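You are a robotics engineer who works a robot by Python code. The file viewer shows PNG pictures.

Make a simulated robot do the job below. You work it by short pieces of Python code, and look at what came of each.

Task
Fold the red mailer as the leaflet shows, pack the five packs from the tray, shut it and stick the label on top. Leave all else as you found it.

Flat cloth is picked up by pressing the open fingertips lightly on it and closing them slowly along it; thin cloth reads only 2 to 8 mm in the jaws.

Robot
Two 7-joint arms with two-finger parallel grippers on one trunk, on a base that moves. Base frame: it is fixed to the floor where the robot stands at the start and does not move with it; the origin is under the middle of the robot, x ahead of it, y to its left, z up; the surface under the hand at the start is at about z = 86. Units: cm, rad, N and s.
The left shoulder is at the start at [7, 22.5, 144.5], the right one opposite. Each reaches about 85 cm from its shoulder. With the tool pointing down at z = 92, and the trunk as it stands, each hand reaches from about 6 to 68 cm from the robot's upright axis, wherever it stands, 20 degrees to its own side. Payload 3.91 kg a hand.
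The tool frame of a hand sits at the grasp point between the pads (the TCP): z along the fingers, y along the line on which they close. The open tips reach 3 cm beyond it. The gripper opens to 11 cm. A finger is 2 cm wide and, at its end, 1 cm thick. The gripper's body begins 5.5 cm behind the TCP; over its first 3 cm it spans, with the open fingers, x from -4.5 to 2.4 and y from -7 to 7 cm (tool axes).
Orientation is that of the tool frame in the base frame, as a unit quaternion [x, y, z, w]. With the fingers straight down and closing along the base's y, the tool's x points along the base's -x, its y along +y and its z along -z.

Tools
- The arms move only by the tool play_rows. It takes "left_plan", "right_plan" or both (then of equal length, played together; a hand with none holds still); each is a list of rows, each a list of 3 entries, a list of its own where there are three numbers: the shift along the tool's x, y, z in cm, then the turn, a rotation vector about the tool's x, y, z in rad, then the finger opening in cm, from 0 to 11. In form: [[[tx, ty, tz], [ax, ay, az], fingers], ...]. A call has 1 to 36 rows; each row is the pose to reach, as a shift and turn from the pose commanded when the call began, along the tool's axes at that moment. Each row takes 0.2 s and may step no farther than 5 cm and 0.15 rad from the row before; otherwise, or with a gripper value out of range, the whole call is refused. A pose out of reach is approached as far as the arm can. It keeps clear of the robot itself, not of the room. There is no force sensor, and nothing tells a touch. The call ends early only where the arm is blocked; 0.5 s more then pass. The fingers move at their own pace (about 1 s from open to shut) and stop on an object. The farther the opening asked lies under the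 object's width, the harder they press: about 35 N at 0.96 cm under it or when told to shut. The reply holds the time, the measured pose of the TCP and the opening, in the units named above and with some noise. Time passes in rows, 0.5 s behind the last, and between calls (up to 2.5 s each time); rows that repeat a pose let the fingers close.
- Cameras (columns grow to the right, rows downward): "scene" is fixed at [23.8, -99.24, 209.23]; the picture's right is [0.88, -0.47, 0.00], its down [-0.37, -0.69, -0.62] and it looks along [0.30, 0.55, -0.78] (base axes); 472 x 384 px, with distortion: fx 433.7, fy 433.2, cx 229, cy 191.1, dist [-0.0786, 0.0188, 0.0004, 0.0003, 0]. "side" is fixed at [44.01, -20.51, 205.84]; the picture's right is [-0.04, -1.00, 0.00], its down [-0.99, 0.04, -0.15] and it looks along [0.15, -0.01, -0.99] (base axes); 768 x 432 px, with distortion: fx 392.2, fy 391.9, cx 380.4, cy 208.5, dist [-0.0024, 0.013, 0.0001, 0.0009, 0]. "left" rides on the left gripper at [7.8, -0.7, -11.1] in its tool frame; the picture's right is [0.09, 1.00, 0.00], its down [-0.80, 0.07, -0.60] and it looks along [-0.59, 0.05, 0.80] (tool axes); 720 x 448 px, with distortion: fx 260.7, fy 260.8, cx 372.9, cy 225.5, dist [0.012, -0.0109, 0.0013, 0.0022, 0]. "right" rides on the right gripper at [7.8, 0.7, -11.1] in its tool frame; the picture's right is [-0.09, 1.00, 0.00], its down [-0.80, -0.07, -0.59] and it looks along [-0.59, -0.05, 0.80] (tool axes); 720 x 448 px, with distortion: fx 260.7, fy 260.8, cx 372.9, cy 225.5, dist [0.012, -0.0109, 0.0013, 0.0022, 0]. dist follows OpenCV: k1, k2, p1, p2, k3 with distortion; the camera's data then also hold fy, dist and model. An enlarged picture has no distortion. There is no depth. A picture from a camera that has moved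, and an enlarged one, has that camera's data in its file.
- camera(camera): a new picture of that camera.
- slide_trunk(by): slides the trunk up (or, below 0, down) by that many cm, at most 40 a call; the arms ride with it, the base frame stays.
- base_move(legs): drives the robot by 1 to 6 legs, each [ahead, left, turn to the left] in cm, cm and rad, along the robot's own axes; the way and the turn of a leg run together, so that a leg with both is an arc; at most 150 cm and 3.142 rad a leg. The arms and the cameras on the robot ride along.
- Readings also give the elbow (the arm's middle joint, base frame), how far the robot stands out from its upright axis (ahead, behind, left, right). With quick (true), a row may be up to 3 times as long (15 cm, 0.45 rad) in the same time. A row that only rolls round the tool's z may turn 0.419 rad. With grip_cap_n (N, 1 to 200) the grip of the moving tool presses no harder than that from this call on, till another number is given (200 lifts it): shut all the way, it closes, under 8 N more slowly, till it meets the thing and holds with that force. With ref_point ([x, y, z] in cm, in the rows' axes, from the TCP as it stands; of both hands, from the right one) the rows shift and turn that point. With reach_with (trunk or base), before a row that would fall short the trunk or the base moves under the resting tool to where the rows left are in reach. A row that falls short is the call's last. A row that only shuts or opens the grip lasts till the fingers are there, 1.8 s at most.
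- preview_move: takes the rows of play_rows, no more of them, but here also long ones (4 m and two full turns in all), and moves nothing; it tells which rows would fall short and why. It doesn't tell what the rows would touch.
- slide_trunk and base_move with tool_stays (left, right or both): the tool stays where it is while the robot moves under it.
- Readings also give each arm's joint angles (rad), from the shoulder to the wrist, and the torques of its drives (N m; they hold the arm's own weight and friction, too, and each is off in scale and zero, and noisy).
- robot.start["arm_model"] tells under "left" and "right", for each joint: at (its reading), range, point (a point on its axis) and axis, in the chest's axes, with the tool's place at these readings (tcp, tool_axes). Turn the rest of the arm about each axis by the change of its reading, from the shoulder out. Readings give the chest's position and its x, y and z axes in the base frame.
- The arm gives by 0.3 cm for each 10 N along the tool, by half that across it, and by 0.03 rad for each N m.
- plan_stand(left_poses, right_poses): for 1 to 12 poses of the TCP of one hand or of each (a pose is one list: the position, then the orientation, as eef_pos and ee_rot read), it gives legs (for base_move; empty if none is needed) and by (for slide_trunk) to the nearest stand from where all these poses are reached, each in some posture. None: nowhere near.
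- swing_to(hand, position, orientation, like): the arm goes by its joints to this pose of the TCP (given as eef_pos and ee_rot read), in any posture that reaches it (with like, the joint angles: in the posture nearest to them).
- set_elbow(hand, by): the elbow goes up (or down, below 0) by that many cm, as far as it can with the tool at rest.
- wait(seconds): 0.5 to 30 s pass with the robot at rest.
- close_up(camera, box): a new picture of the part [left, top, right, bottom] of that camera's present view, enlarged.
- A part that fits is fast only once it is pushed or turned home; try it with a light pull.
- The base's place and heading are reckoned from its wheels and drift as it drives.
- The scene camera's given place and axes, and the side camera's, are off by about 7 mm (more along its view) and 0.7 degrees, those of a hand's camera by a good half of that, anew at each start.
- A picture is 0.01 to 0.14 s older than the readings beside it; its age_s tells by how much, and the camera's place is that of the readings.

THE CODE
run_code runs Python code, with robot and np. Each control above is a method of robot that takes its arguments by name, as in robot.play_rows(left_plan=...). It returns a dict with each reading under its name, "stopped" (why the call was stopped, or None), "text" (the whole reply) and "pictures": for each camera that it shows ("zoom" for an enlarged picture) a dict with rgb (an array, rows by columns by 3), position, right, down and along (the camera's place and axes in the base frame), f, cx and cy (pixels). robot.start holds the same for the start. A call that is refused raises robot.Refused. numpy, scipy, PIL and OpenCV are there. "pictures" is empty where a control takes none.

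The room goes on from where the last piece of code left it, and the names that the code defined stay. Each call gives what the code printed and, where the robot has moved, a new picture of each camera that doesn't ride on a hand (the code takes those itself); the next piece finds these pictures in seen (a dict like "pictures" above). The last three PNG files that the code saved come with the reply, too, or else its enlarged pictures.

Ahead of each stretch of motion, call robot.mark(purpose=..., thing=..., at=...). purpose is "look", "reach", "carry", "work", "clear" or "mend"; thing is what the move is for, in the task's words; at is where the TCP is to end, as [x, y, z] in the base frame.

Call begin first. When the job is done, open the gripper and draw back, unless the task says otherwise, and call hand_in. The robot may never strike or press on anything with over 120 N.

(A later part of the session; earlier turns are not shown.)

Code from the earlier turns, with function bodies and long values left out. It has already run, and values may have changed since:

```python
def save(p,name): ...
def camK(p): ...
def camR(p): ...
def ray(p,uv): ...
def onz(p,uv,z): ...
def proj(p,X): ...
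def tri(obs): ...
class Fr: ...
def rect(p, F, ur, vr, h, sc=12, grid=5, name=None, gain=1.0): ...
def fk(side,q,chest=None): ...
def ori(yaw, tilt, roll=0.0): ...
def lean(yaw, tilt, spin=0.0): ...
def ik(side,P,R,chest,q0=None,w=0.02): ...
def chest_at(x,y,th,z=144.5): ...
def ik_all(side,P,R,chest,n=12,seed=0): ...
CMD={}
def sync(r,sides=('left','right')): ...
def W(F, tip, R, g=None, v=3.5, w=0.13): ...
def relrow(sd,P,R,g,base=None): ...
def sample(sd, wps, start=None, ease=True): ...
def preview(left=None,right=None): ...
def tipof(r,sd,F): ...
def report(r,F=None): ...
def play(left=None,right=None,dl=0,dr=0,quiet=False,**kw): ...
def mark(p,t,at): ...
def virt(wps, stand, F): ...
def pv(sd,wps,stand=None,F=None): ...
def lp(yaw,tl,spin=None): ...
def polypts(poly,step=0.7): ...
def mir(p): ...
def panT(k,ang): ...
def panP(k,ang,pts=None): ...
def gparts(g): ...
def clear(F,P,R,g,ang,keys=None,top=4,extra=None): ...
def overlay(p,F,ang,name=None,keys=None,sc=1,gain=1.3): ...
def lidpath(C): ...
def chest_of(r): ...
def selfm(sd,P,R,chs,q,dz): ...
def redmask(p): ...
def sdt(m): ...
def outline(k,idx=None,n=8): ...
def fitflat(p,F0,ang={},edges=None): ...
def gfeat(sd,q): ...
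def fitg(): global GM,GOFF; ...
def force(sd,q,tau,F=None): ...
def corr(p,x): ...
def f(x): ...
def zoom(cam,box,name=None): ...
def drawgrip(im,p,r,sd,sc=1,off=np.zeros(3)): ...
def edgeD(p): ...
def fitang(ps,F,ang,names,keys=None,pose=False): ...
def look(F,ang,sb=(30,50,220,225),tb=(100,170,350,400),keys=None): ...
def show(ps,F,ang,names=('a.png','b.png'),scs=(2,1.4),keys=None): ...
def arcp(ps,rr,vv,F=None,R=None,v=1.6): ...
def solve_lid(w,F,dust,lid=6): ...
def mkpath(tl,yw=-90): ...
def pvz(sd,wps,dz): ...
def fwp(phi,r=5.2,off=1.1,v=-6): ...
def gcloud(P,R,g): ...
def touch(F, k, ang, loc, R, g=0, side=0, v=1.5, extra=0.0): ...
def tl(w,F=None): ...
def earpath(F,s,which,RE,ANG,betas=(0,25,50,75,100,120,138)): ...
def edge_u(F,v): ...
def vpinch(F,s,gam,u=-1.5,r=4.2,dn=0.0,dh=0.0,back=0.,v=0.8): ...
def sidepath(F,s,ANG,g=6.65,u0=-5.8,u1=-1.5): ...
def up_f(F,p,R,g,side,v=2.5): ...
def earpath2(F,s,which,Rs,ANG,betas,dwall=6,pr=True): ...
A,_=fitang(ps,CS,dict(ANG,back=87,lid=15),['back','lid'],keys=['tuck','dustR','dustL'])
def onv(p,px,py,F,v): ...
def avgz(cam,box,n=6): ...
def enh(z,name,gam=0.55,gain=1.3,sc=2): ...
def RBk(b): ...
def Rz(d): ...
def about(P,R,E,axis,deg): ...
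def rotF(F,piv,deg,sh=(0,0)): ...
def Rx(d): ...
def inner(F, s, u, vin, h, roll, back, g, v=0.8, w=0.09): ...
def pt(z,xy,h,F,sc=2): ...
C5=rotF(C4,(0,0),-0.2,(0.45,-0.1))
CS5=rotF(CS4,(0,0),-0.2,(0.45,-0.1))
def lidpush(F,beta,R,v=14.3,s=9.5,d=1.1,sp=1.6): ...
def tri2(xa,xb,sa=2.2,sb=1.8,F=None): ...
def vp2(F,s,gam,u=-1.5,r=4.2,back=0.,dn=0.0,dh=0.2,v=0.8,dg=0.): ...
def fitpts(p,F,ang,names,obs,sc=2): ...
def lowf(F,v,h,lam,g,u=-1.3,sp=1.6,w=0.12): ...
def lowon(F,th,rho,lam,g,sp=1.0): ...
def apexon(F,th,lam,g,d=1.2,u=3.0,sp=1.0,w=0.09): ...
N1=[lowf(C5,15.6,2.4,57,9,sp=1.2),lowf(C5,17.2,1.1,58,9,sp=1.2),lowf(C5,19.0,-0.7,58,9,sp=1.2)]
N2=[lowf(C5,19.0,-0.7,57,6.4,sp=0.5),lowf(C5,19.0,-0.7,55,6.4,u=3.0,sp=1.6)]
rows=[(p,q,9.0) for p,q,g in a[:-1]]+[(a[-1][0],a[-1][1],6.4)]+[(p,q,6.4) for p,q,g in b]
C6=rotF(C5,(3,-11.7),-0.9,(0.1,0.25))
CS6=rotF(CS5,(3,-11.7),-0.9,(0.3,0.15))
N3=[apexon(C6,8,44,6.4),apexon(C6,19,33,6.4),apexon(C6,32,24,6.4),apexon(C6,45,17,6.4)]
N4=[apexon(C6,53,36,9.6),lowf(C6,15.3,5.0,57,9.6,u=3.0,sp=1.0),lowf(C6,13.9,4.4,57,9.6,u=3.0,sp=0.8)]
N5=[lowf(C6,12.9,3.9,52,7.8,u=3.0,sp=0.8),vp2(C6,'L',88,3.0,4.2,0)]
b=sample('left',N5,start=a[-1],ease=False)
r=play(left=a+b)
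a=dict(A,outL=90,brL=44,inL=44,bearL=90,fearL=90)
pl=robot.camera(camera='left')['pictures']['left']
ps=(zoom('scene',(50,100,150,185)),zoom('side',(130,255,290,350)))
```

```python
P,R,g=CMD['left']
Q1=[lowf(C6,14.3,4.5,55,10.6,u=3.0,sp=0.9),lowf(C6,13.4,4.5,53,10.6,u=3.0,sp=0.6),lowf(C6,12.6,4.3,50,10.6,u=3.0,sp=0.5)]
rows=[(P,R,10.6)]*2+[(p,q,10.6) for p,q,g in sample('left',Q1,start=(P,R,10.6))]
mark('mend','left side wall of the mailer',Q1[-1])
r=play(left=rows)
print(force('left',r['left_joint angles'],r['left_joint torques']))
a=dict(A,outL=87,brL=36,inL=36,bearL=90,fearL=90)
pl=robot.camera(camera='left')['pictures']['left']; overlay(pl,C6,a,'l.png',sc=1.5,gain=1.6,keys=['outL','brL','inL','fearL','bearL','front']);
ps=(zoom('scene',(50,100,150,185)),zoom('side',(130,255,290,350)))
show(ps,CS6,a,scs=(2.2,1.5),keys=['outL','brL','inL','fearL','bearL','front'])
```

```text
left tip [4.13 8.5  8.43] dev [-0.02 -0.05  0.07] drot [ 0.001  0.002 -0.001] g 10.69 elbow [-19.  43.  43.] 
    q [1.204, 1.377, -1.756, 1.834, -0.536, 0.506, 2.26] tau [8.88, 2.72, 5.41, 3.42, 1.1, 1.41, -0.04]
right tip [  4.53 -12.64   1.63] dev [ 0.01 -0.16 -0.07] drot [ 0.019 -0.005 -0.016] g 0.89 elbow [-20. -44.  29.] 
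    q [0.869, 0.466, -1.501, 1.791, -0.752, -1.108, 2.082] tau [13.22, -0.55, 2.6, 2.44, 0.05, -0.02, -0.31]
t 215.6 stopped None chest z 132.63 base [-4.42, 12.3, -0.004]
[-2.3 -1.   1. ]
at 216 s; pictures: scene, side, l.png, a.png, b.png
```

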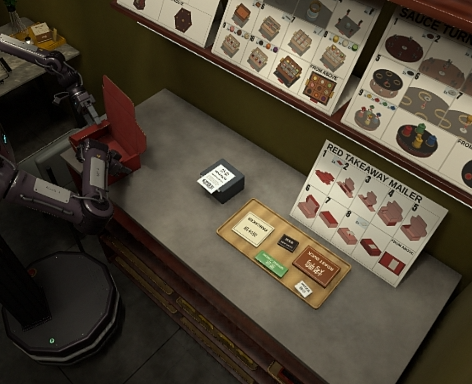

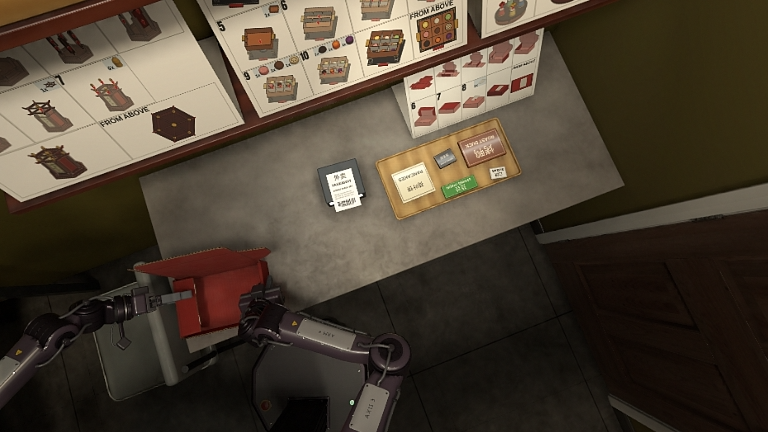

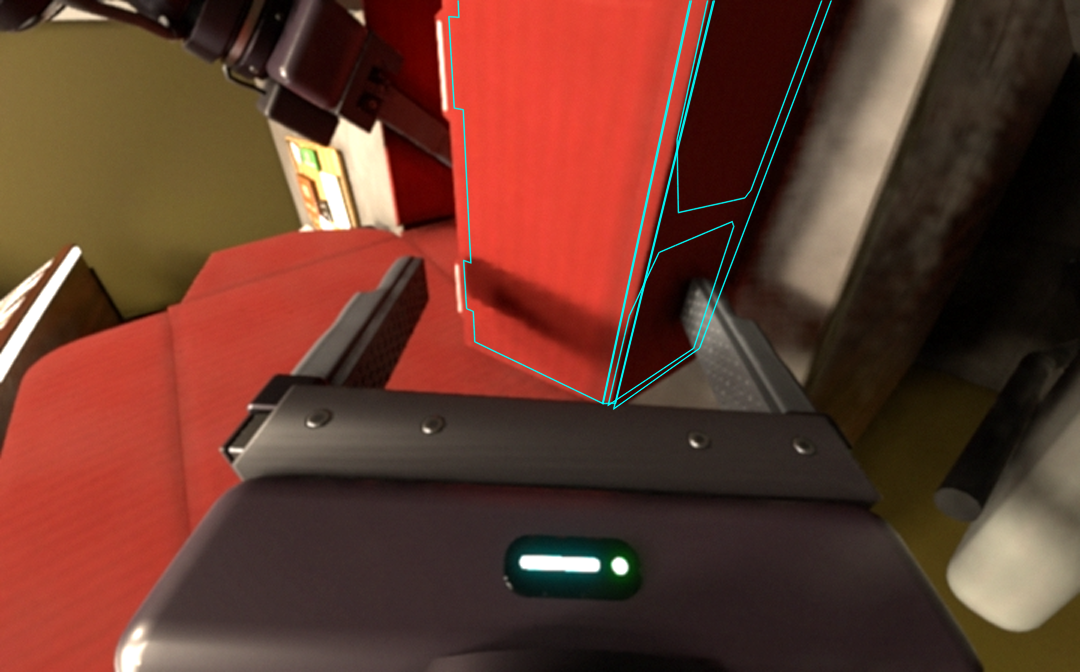

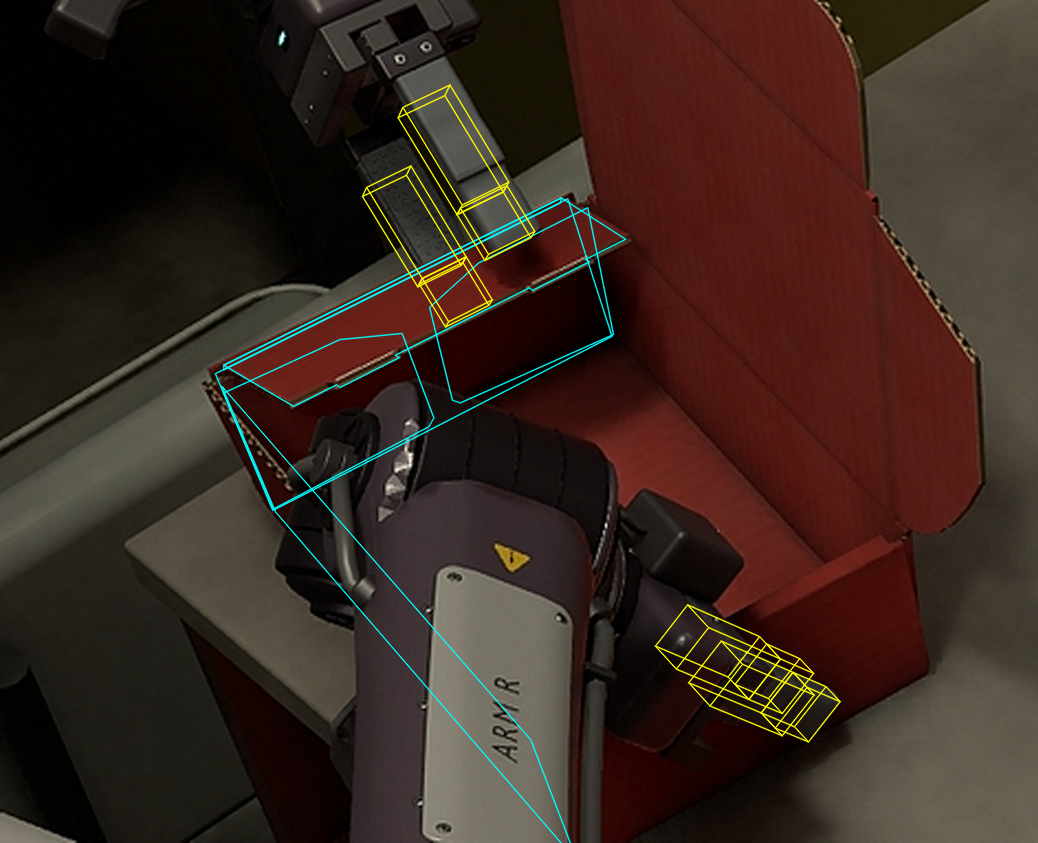

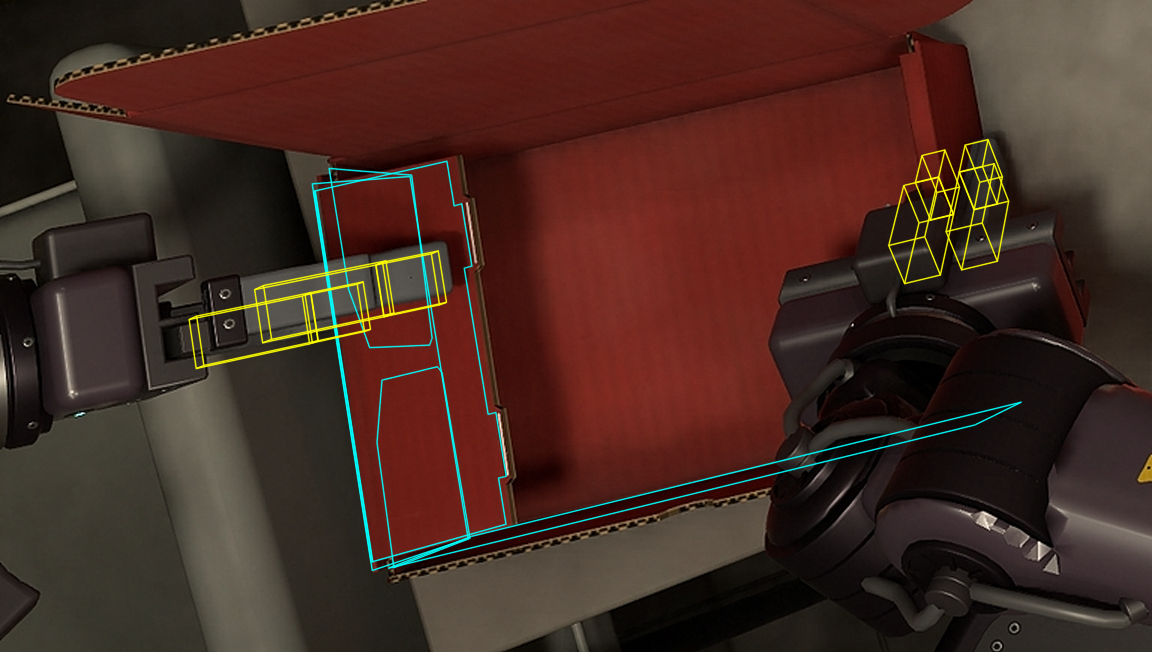

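```python
C7=rotF(C6,(0,0),0,(0,-0.15)); CS7=rotF(CS6,(0,0),0,(0.2,-0.3))
def lead(rows,k=1):
    gs=[x[2] for x in rows]; return [(p,q,gs[min(i+k,len(gs)-1)]) for i,(p,q,g) in enumerate(rows)]
rows=[]
for g,h,lam in zip(np.linspace(10.0,7.2,6),np.linspace(4.2,3.6,6),np.linspace(49.5,46.5,6)):
    w=lowf(C7,12.4,h,lam,g,u=3.0); rows.append((w['P'],w['R'],g))
for gam in (88,97,105,113):
    w=vp2(C7,'L',gam,3.0,4.2,0); rows.append((w['P'],w['R'],w['g']))
rows=lead(rows); print([round(x[2],2) for x in rows])
mark('work','left inner wall of the mailer',w)
r=play(left=rows)
print(force('left',r['left_joint angles'],r['left_joint torques']))
a=dict(A,outL=90,brL=56,inL=57,bearL=90,fearL=90)
pl=robot.camera(camera='left')['pictures']['left']; overlay(pl,C7,a,'l.png',sc=1.5,gain=1.6,keys=['outL','brL','inL','front']);
ps=(zoom('scene',(50,100,150,185)),zoom('side',(130,255,290,350)))
show(ps,CS7,a,scs=(2.2,1.5),keys=['outL','brL','inL','front'])
```

```text
[np.float64(9.44), np.float64(8.88), np.float64(8.32), np.float64(7.76), np.float64(7.2), np.float64(6.78), np.float64(6.32), np.float64(5.87), np.float64(5.4), np.float64(5.4)]
left tip [4.29 9.42 5.28] dev [0.15 0.17 0.29] drot [ 0.002 -0.    -0.   ] g 5.24 elbow [-17.  42.  43.] 
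    q [1.325, 1.288, -1.831, 1.864, -0.721, 0.232, 2.309] tau [8.86, -0.49, 5.15, 2.62, 1.32, 0.92, -0.09]
right tip [  4.47 -12.68   1.61] dev [-0.04 -0.17 -0.09] drot [ 0.01  -0.004 -0.021] g 0.9 elbow [-20. -44.  28.] 
    q [0.864, 0.463, -1.489, 1.787, -0.771, -1.119, 2.087] tau [13.56, -2.61, 2.22, 3.77, 1.13, 0.79, -0.29]
t 217.9 stopped None chest z 132.49 base [-4.42, 12.3, -0.004]
[ 0.1 -4.8 -4.5]
at 218 s; pictures: scene, side, l.png, a.png, b.png
```

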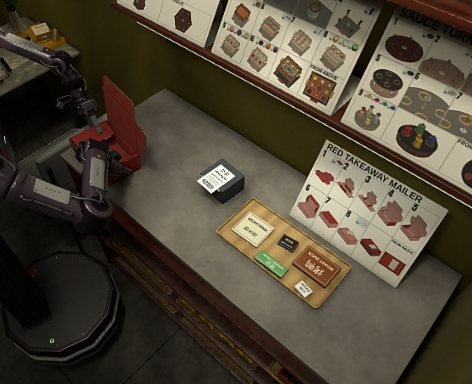

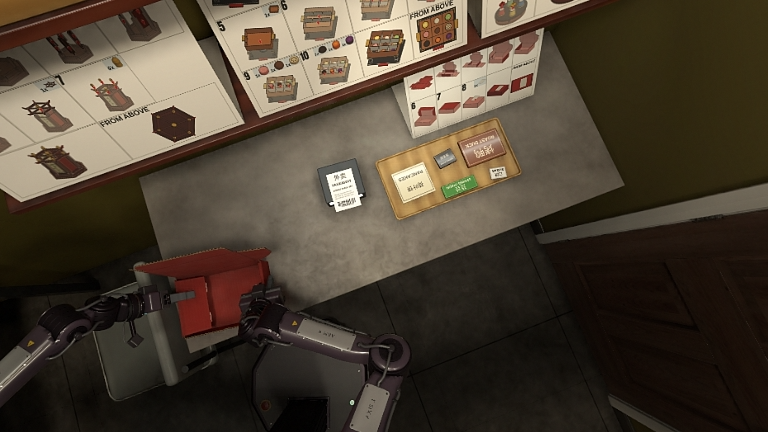

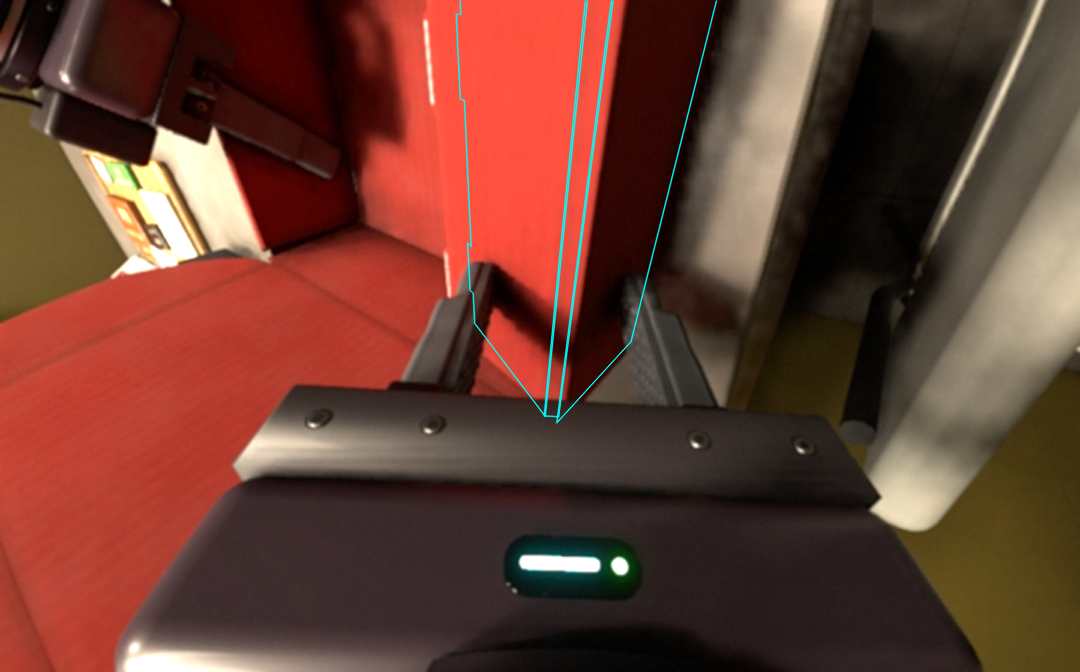

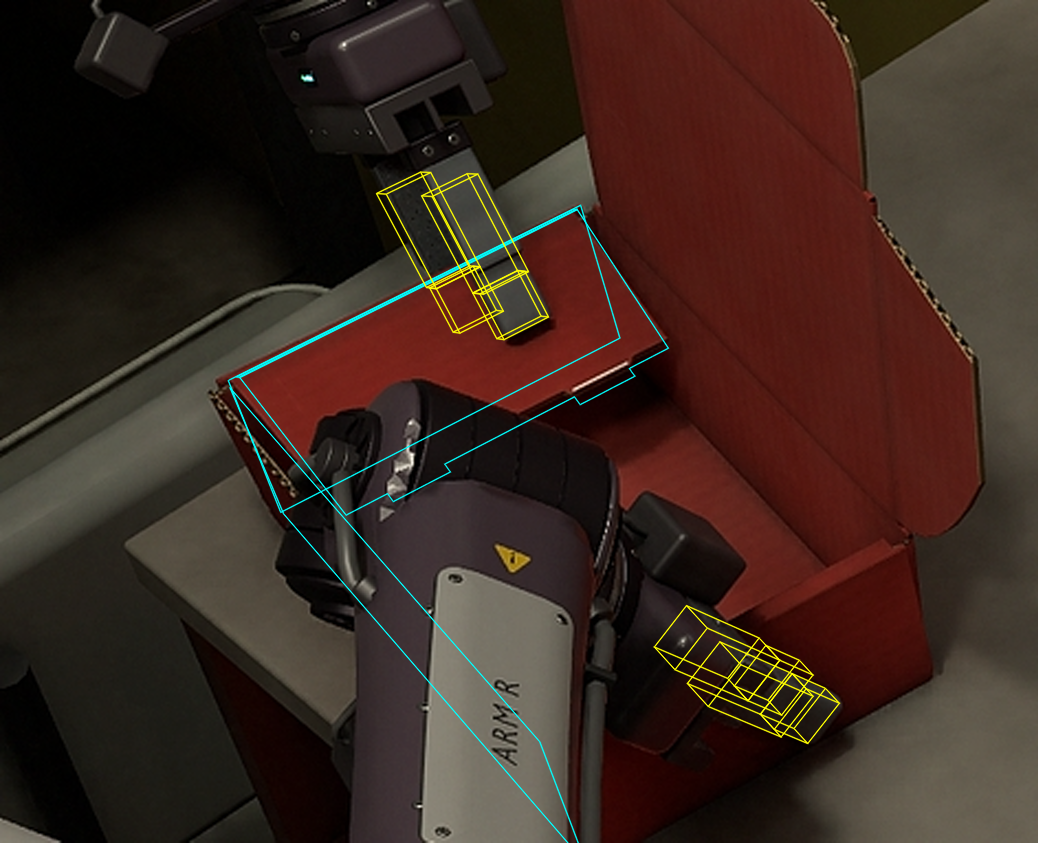

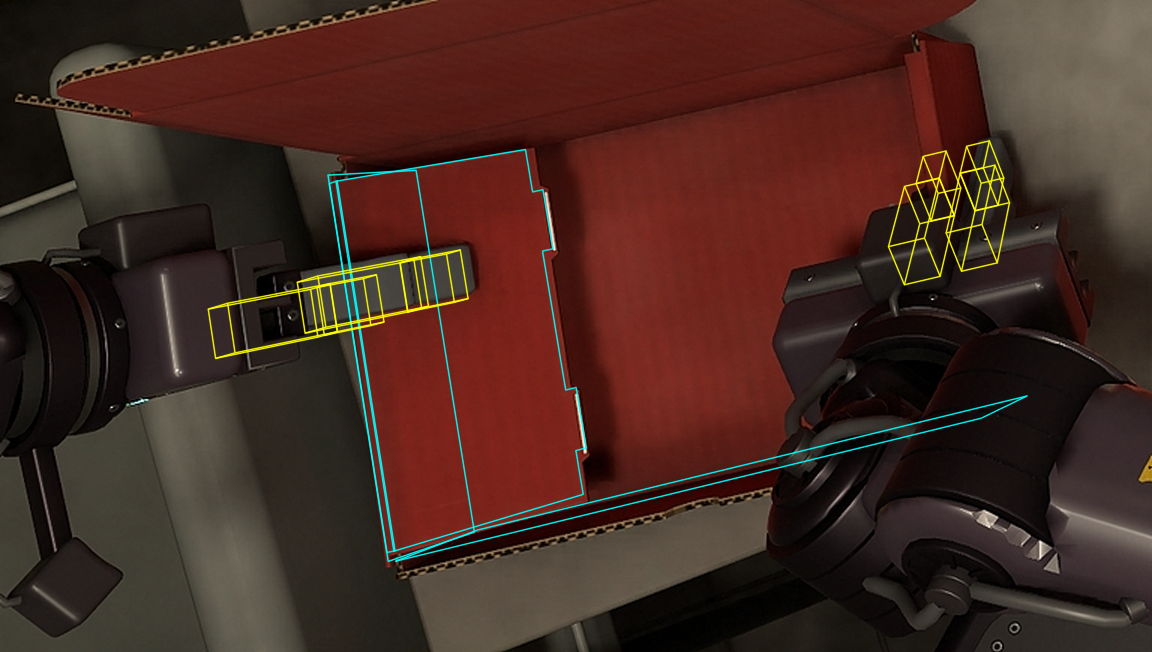

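```python
C7=rotF(C6,(0,0),0,(0,-0.05))
rows=[]
for gam,bk in zip((121,129,137,144,151,158,165,172),(3,7,12,17,22,26,30,33)):
    w=vp2(C7,'L',gam,3.0,4.2+0.5*(gam-113)/59,bk); rows.append((w['P'],w['R'],w['g']))
w=W(C7,(3.0,11.8,2.3),RBk(35),1.25); rows+= [(w['P'],w['R'],rows[-1][2])]
rows=lead(rows); print([round(float(x[2]),2) for x in rows])
mark('work','left inner wall of the mailer',w)
r=play(left=rows)
print(force('left',r['left_joint angles'],r['left_joint torques']),force('right',r['right_joint angles'],r['right_joint torques']))
a=dict(A,outL=90,brL=75,inL=100,bearL=90,fearL=90)
pl=robot.camera(camera='left')['pictures']['left']; overlay(pl,C7,a,'l.png',sc=2,gain=1.6,keys=['outL','brL','inL','front']);
za=avgz('scene',[50,100,150,185],2); enh(za,'a.png',0.6,1.6,2.5)
```

```text
[4.51, 4.01, 3.55, 3.06, 2.54, 2.01, 1.46, 1.46, 1.46]
left tip [ 4.25 10.49  3.8 ] dev [ 0.11 -0.56  1.47] drot [-0.018 -0.015 -0.001] g 2.14 elbow [-14.  40.  41.] 
    q [1.216, 1.169, -1.972, 2.196, -0.454, -1.012, 2.267] tau [0.57, 0.9, -1.67, -1.35, -1.3, 2.58, -0.21]
right tip [  4.48 -12.7    1.62] dev [-0.04 -0.2  -0.08] drot [ 0.014 -0.004 -0.02 ] g 0.89 elbow [-20. -44.  29.] 
    q [0.862, 0.459, -1.491, 1.773, -0.759, -1.112, 2.075] tau [12.31, -1.98, 1.59, 4.16, 0.53, 0.65, -0.25]
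t 220.1 stopped None chest z 132.67 base [-4.41, 12.3, -0.004]
[  5.9  -4.6 -34.1] [-1.5  4.5 -8.4]
at 220 s; pictures: scene, side, l.png, a.png
```

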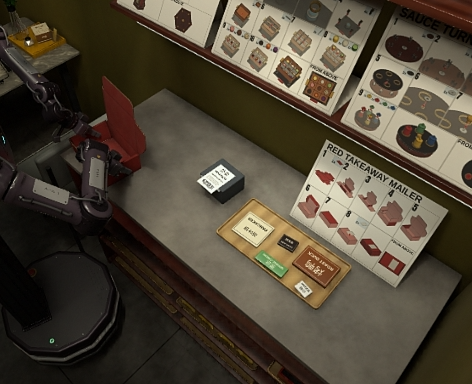

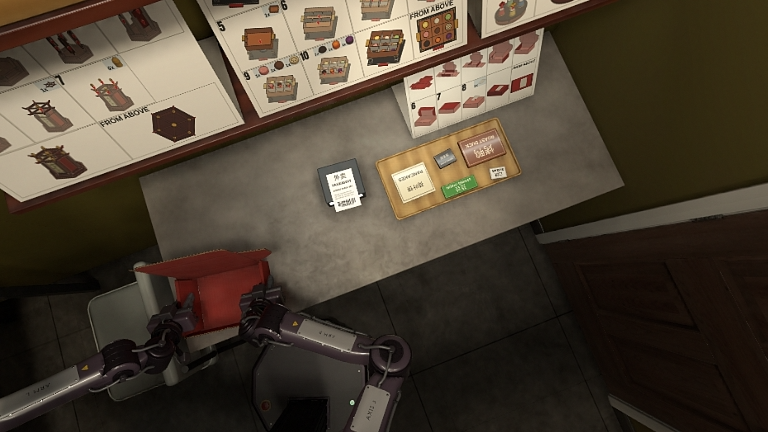

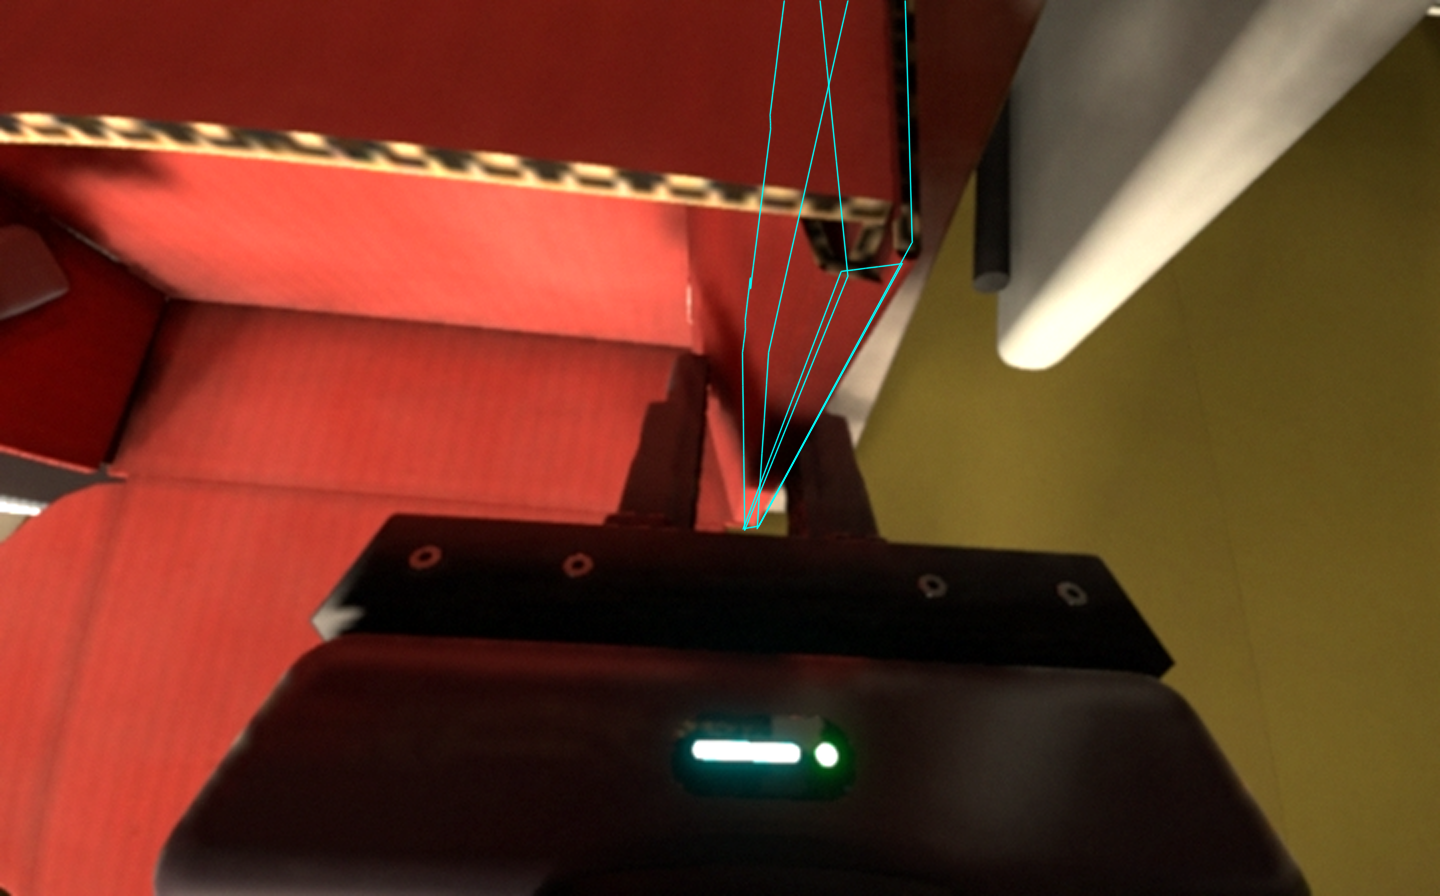

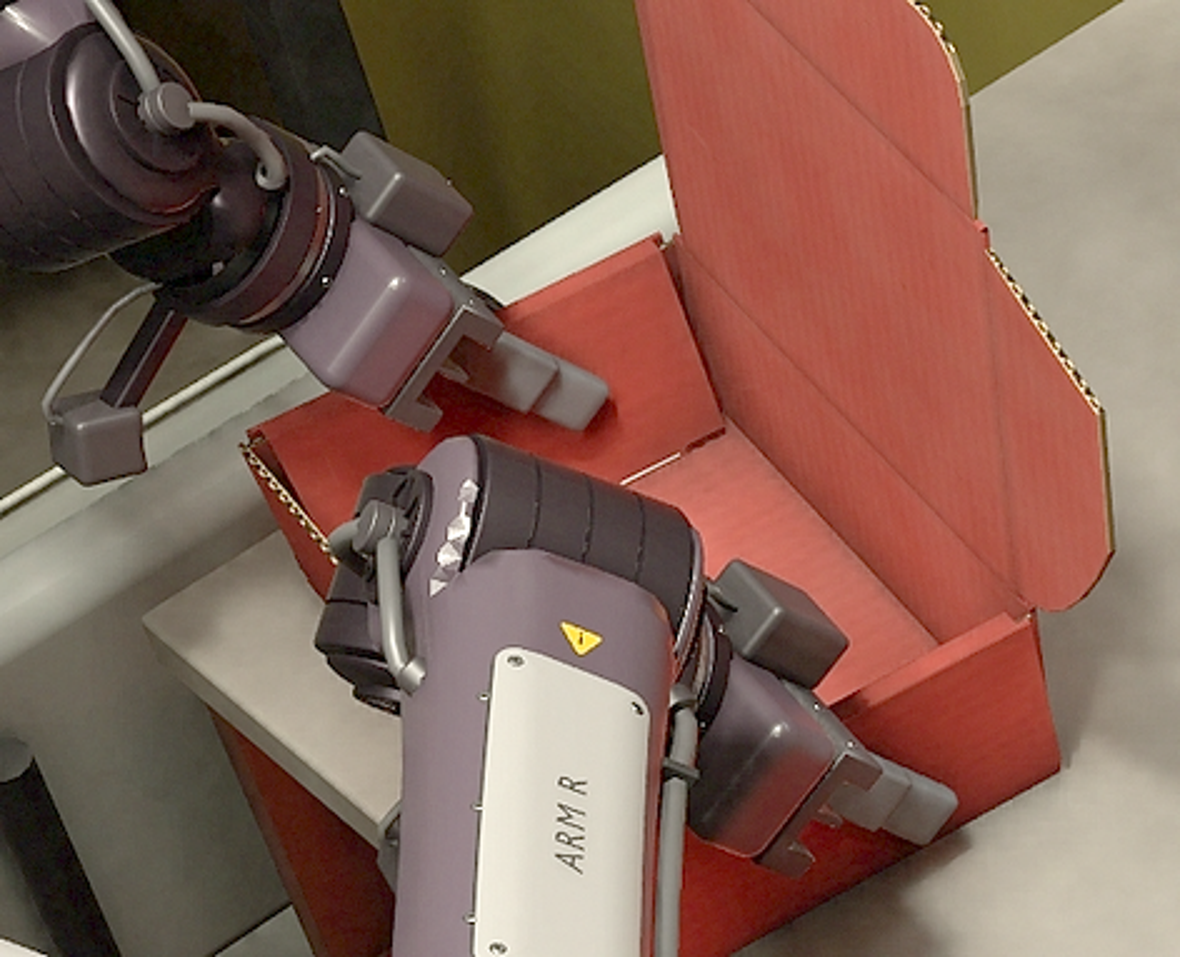

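```python
w1=W(C7,(2.95,11.7,4.1),RBk(35),1.46,v=0.6); w2=W(C7,(2.95,11.85,4.1),RBk(35),0.5)
rows=[(p,q,1.46) for p,q,g in sample('left',[w1],ease=False)]; rows[-1]=(rows[-1][0],rows[-1][1],0.5)
rows+=[(w2['P'],w2['R'],0.5)]*3
r=play(left=rows)
print(force('left',r['left_joint angles'],r['left_joint torques']),force('right',r['right_joint angles'],r['right_joint torques']), tipof(r,'left',C7))
pl=robot.camera(camera='left')['pictures']['left']; enh(pl,'l.png',0.7,1.4,2)
za=avgz('scene',[65,110,125,158],2); enh(za,'a.png',0.6,1.6,2.5)
```

```text
left tip [ 4.01 11.09  4.39] dev [-0.04 -0.02  0.28] drot [-0.016 -0.002  0.002] g 1.75 elbow [-15.  40.  41.] 
    q [1.213, 1.189, -1.934, 2.218, -0.538, -1.009, 2.316] tau [8.52, 1.84, 3.51, 3.86, 0.41, -0.51, -0.48]
right tip [  4.5  -12.55   1.65] dev [-0.02 -0.07 -0.05] drot [ 0.018 -0.009 -0.014] g 0.89 elbow [-20. -44.  29.] 
    q [0.867, 0.468, -1.499, 1.789, -0.747, -1.107, 2.072] tau [13.19, -1.34, 2.92, 2.96, 0.21, 0.19, -0.2]
t 221.7 stopped None chest z 132.58 base [-4.42, 12.31, -0.004]
[-2.5  1.1  0.2] [-0.8  2.2 -7.5] [ 2.91539119 11.79289389  4.38601749]
at 222 s; pictures: scene, side, l.png, a.png
```

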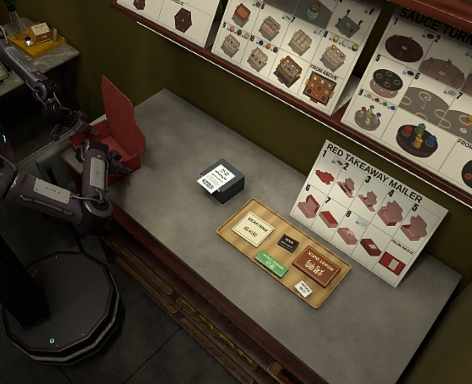

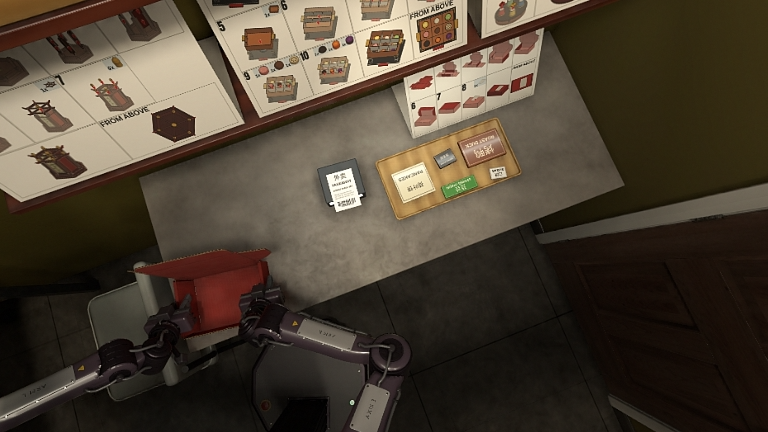

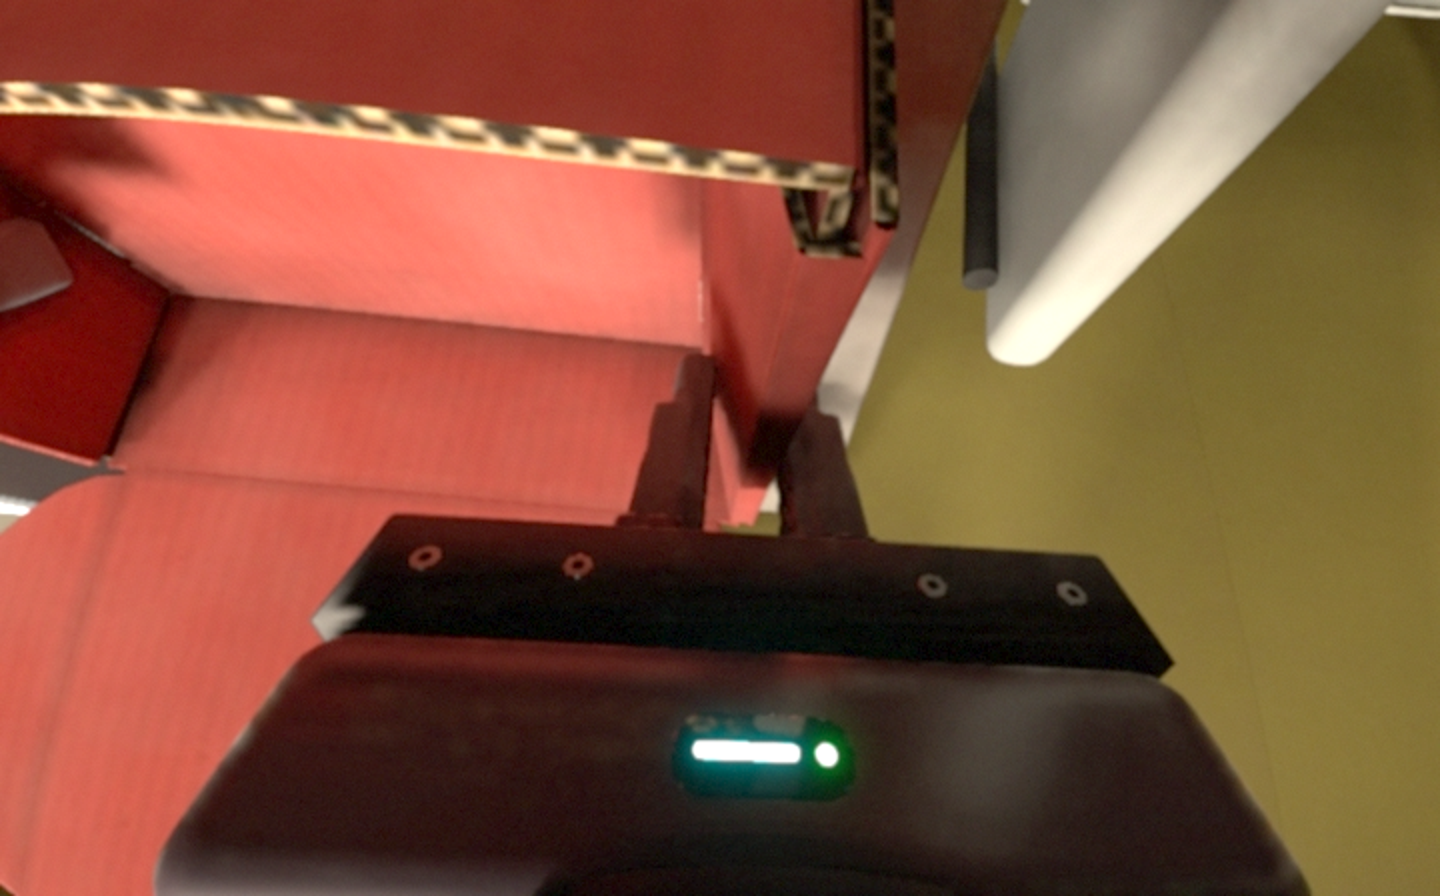

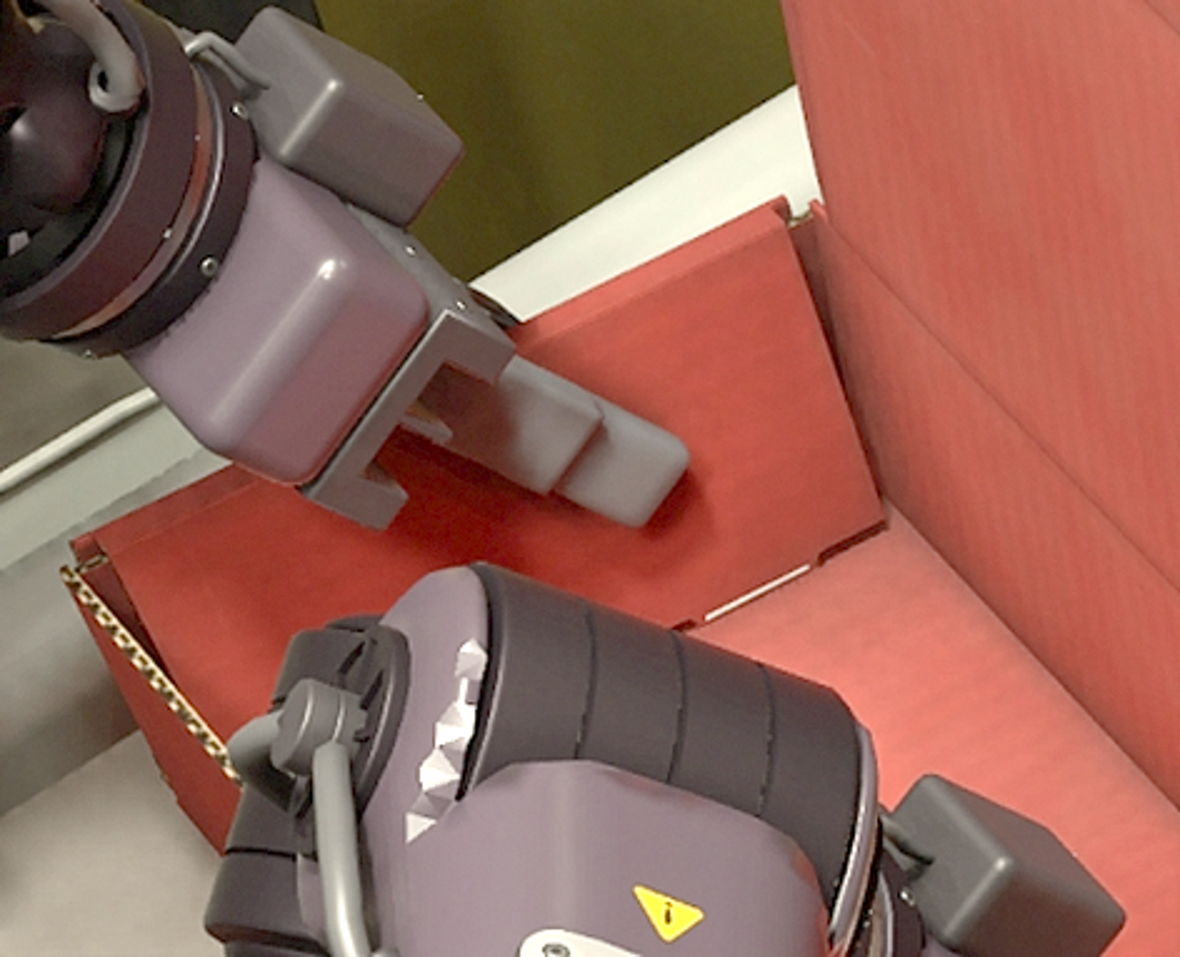

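```python
P,R,g=CMD['left']
rows=[(P,R,2.8)]
for v,h in [(11.6,4.0),(11.15,3.6),(10.95,3.0),(10.95,2.6)]:
    w=W(C7,(2.95,v,h),RBk(35),2.8); rows.append((w['P'],w['R'],2.8))
for g,gc in [(2.8,2.3),(2.3,1.8),(1.8,1.3),(1.3,0.5),(0.9,0.5),(0.9,0.5)]:
    w=W(C7,(2.95,12.35-g/2,2.62),RBk(35),g); rows.append((w['P'],w['R'],gc))
r=play(left=rows)
print(force('left',r['left_joint angles'],r['left_joint torques']),force('right',r['right_joint angles'],r['right_joint torques']), tipof(r,'left',C7))
pl=robot.camera(camera='left')['pictures']['left']; enh(pl,'l.png',0.7,1.4,2)
za=avgz('scene',[65,110,125,158],2); enh(za,'a.png',0.6,1.6,2.5)
```

```text
left tip [ 4.07 10.93  2.92] dev [ 0.02 -0.23  0.3 ] drot [-0.015 -0.     0.004] g 1.47 elbow [-15.  40.  41.] 
    q [1.192, 1.173, -1.963, 2.185, -0.447, -1.007, 2.255] tau [6.75, 1.14, 3.35, 3.45, 0.11, 0.05, -0.28]
right tip [  4.45 -12.68   1.74] dev [-0.06 -0.19  0.04] drot [ 0.012 -0.005 -0.014] g 0.9 elbow [-20. -44.  29.] 
    q [0.866, 0.464, -1.496, 1.787, -0.756, -1.112, 2.072] tau [14.26, -1.81, 1.98, 3.38, 1.63, 0.48, -0.1]
t 224.9 stopped None chest z 132.62 base [-4.41, 12.29, -0.004]
[-1.6 -0.2 -4.7] [  5.3   6.7 -10.9] [ 2.97029166 11.6363047   2.92288139]
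at 225 s; pictures: scene, side, l.png, a.png
```

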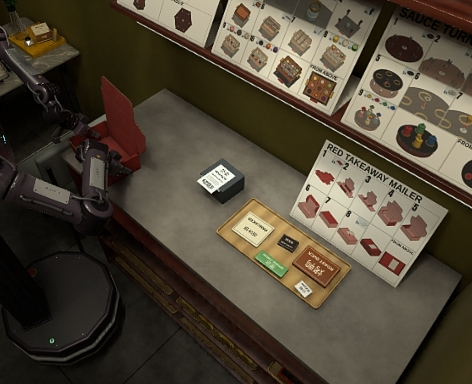

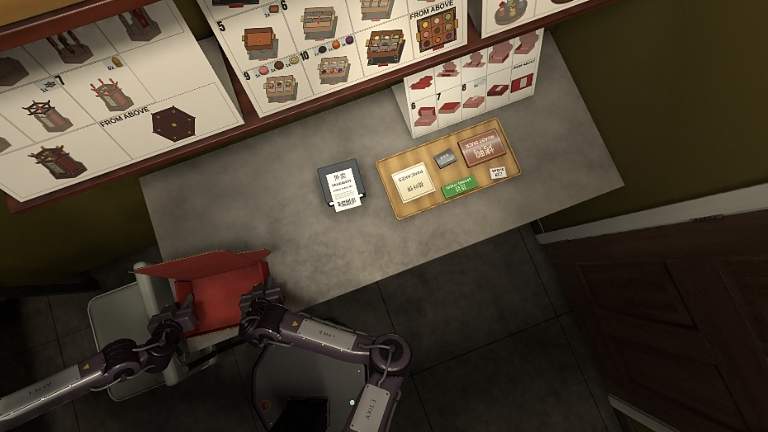

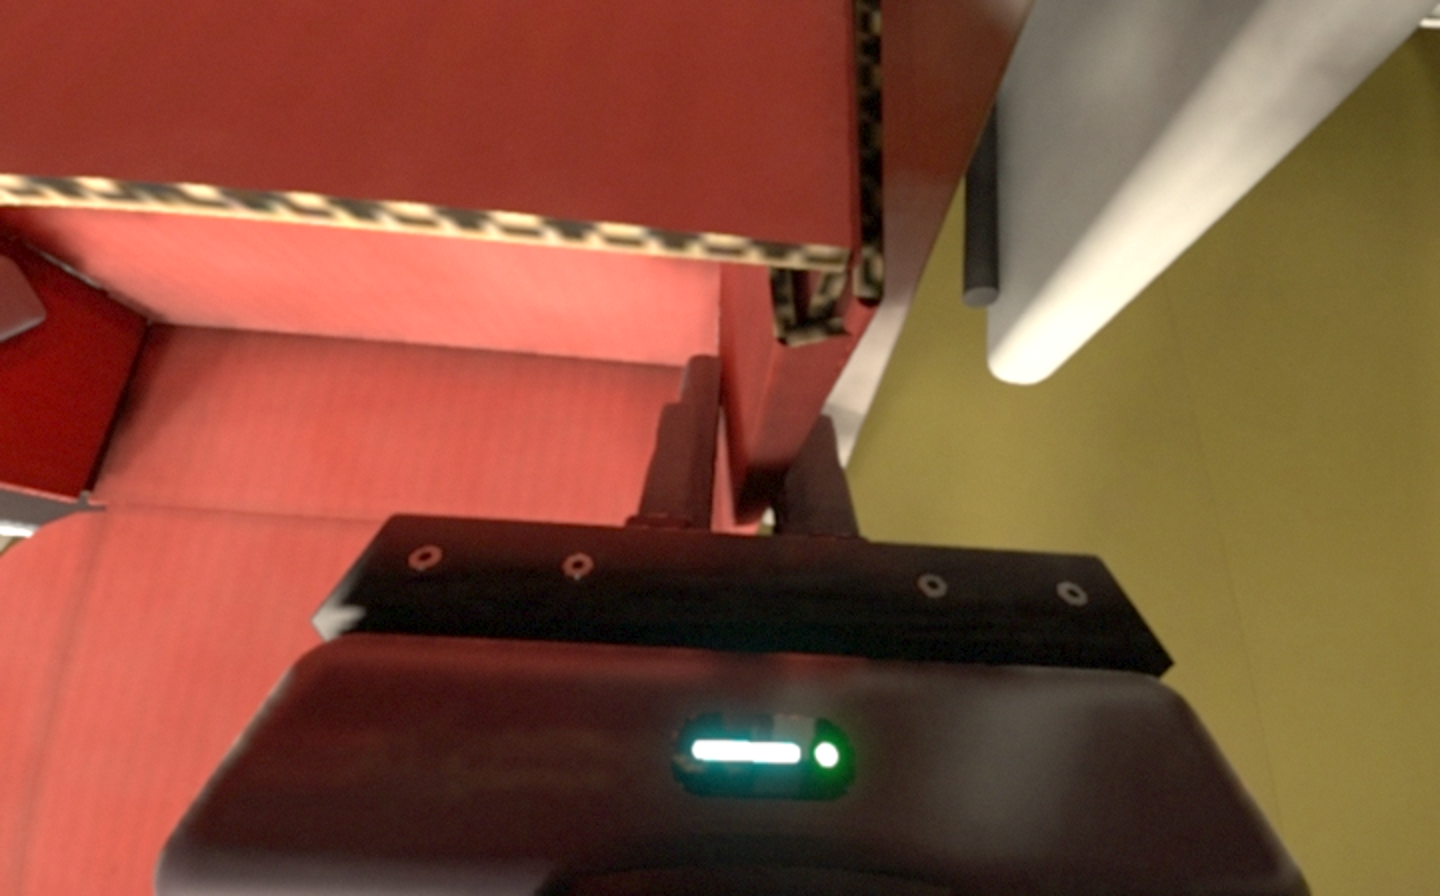

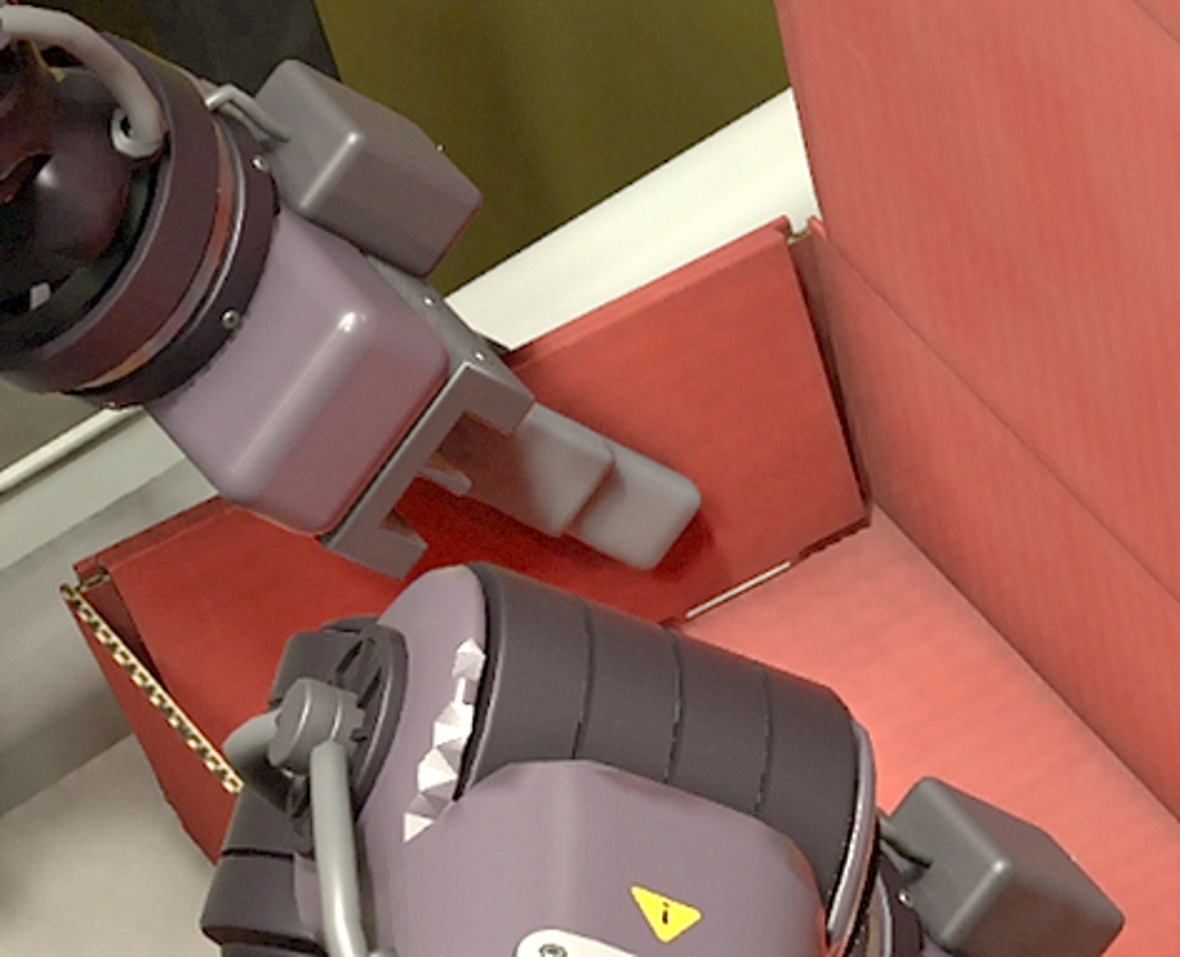

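```python
rows=[]
for lam,v in [(2.5,11.8),(5,11.8),(5,11.85),(2.5,11.85),(1,11.85)]:
    w=W(C7,(2.95,v,2.8),Rx(-lam)@RBk(35),0); rows.append((w['P'],w['R'],0.0))
r=play(left=rows)
print(force('left',r['left_joint angles'],r['left_joint torques']),force('right',r['right_joint angles'],r['right_joint torques']), tipof(r,'left',C7))
zl=avgz('left',[340,100,460,175],2); enh(zl,'l.png',0.6,1.5,1.5)
za=avgz('scene',[65,110,125,158],2); enh(za,'a.png',0.6,1.6,2.5)
```

```text
left tip [ 3.99 11.29  3.03] dev [-0.06  0.12  0.23] drot [0.005 0.002 0.005] g 0.93 elbow [-14.  40.  41.] 
    q [1.241, 1.175, -2.005, 2.194, -0.468, -1.002, 2.286] tau [7.67, -0.2, 3.65, 4.86, 1.06, 0.45, -0.28]
right tip [  4.44 -12.64   1.74] dev [-0.08 -0.14  0.04] drot [ 0.012 -0.005 -0.014] g 0.9 elbow [-20. -44.  28.] 
    q [0.86, 0.466, -1.482, 1.792, -0.773, -1.117, 2.079] tau [13.08, -2.08, 3.76, 2.61, 0.17, 0.38, 0.07]
t 226.6 stopped None chest z 132.28 base [-4.42, 12.3, -0.004]
[-0.9 -4.  -3.6] [ 0.4  3.2 -8.3] [ 2.89269727 11.99339886  3.02986902]
at 227 s; pictures: scene, side, l.png, a.png
```

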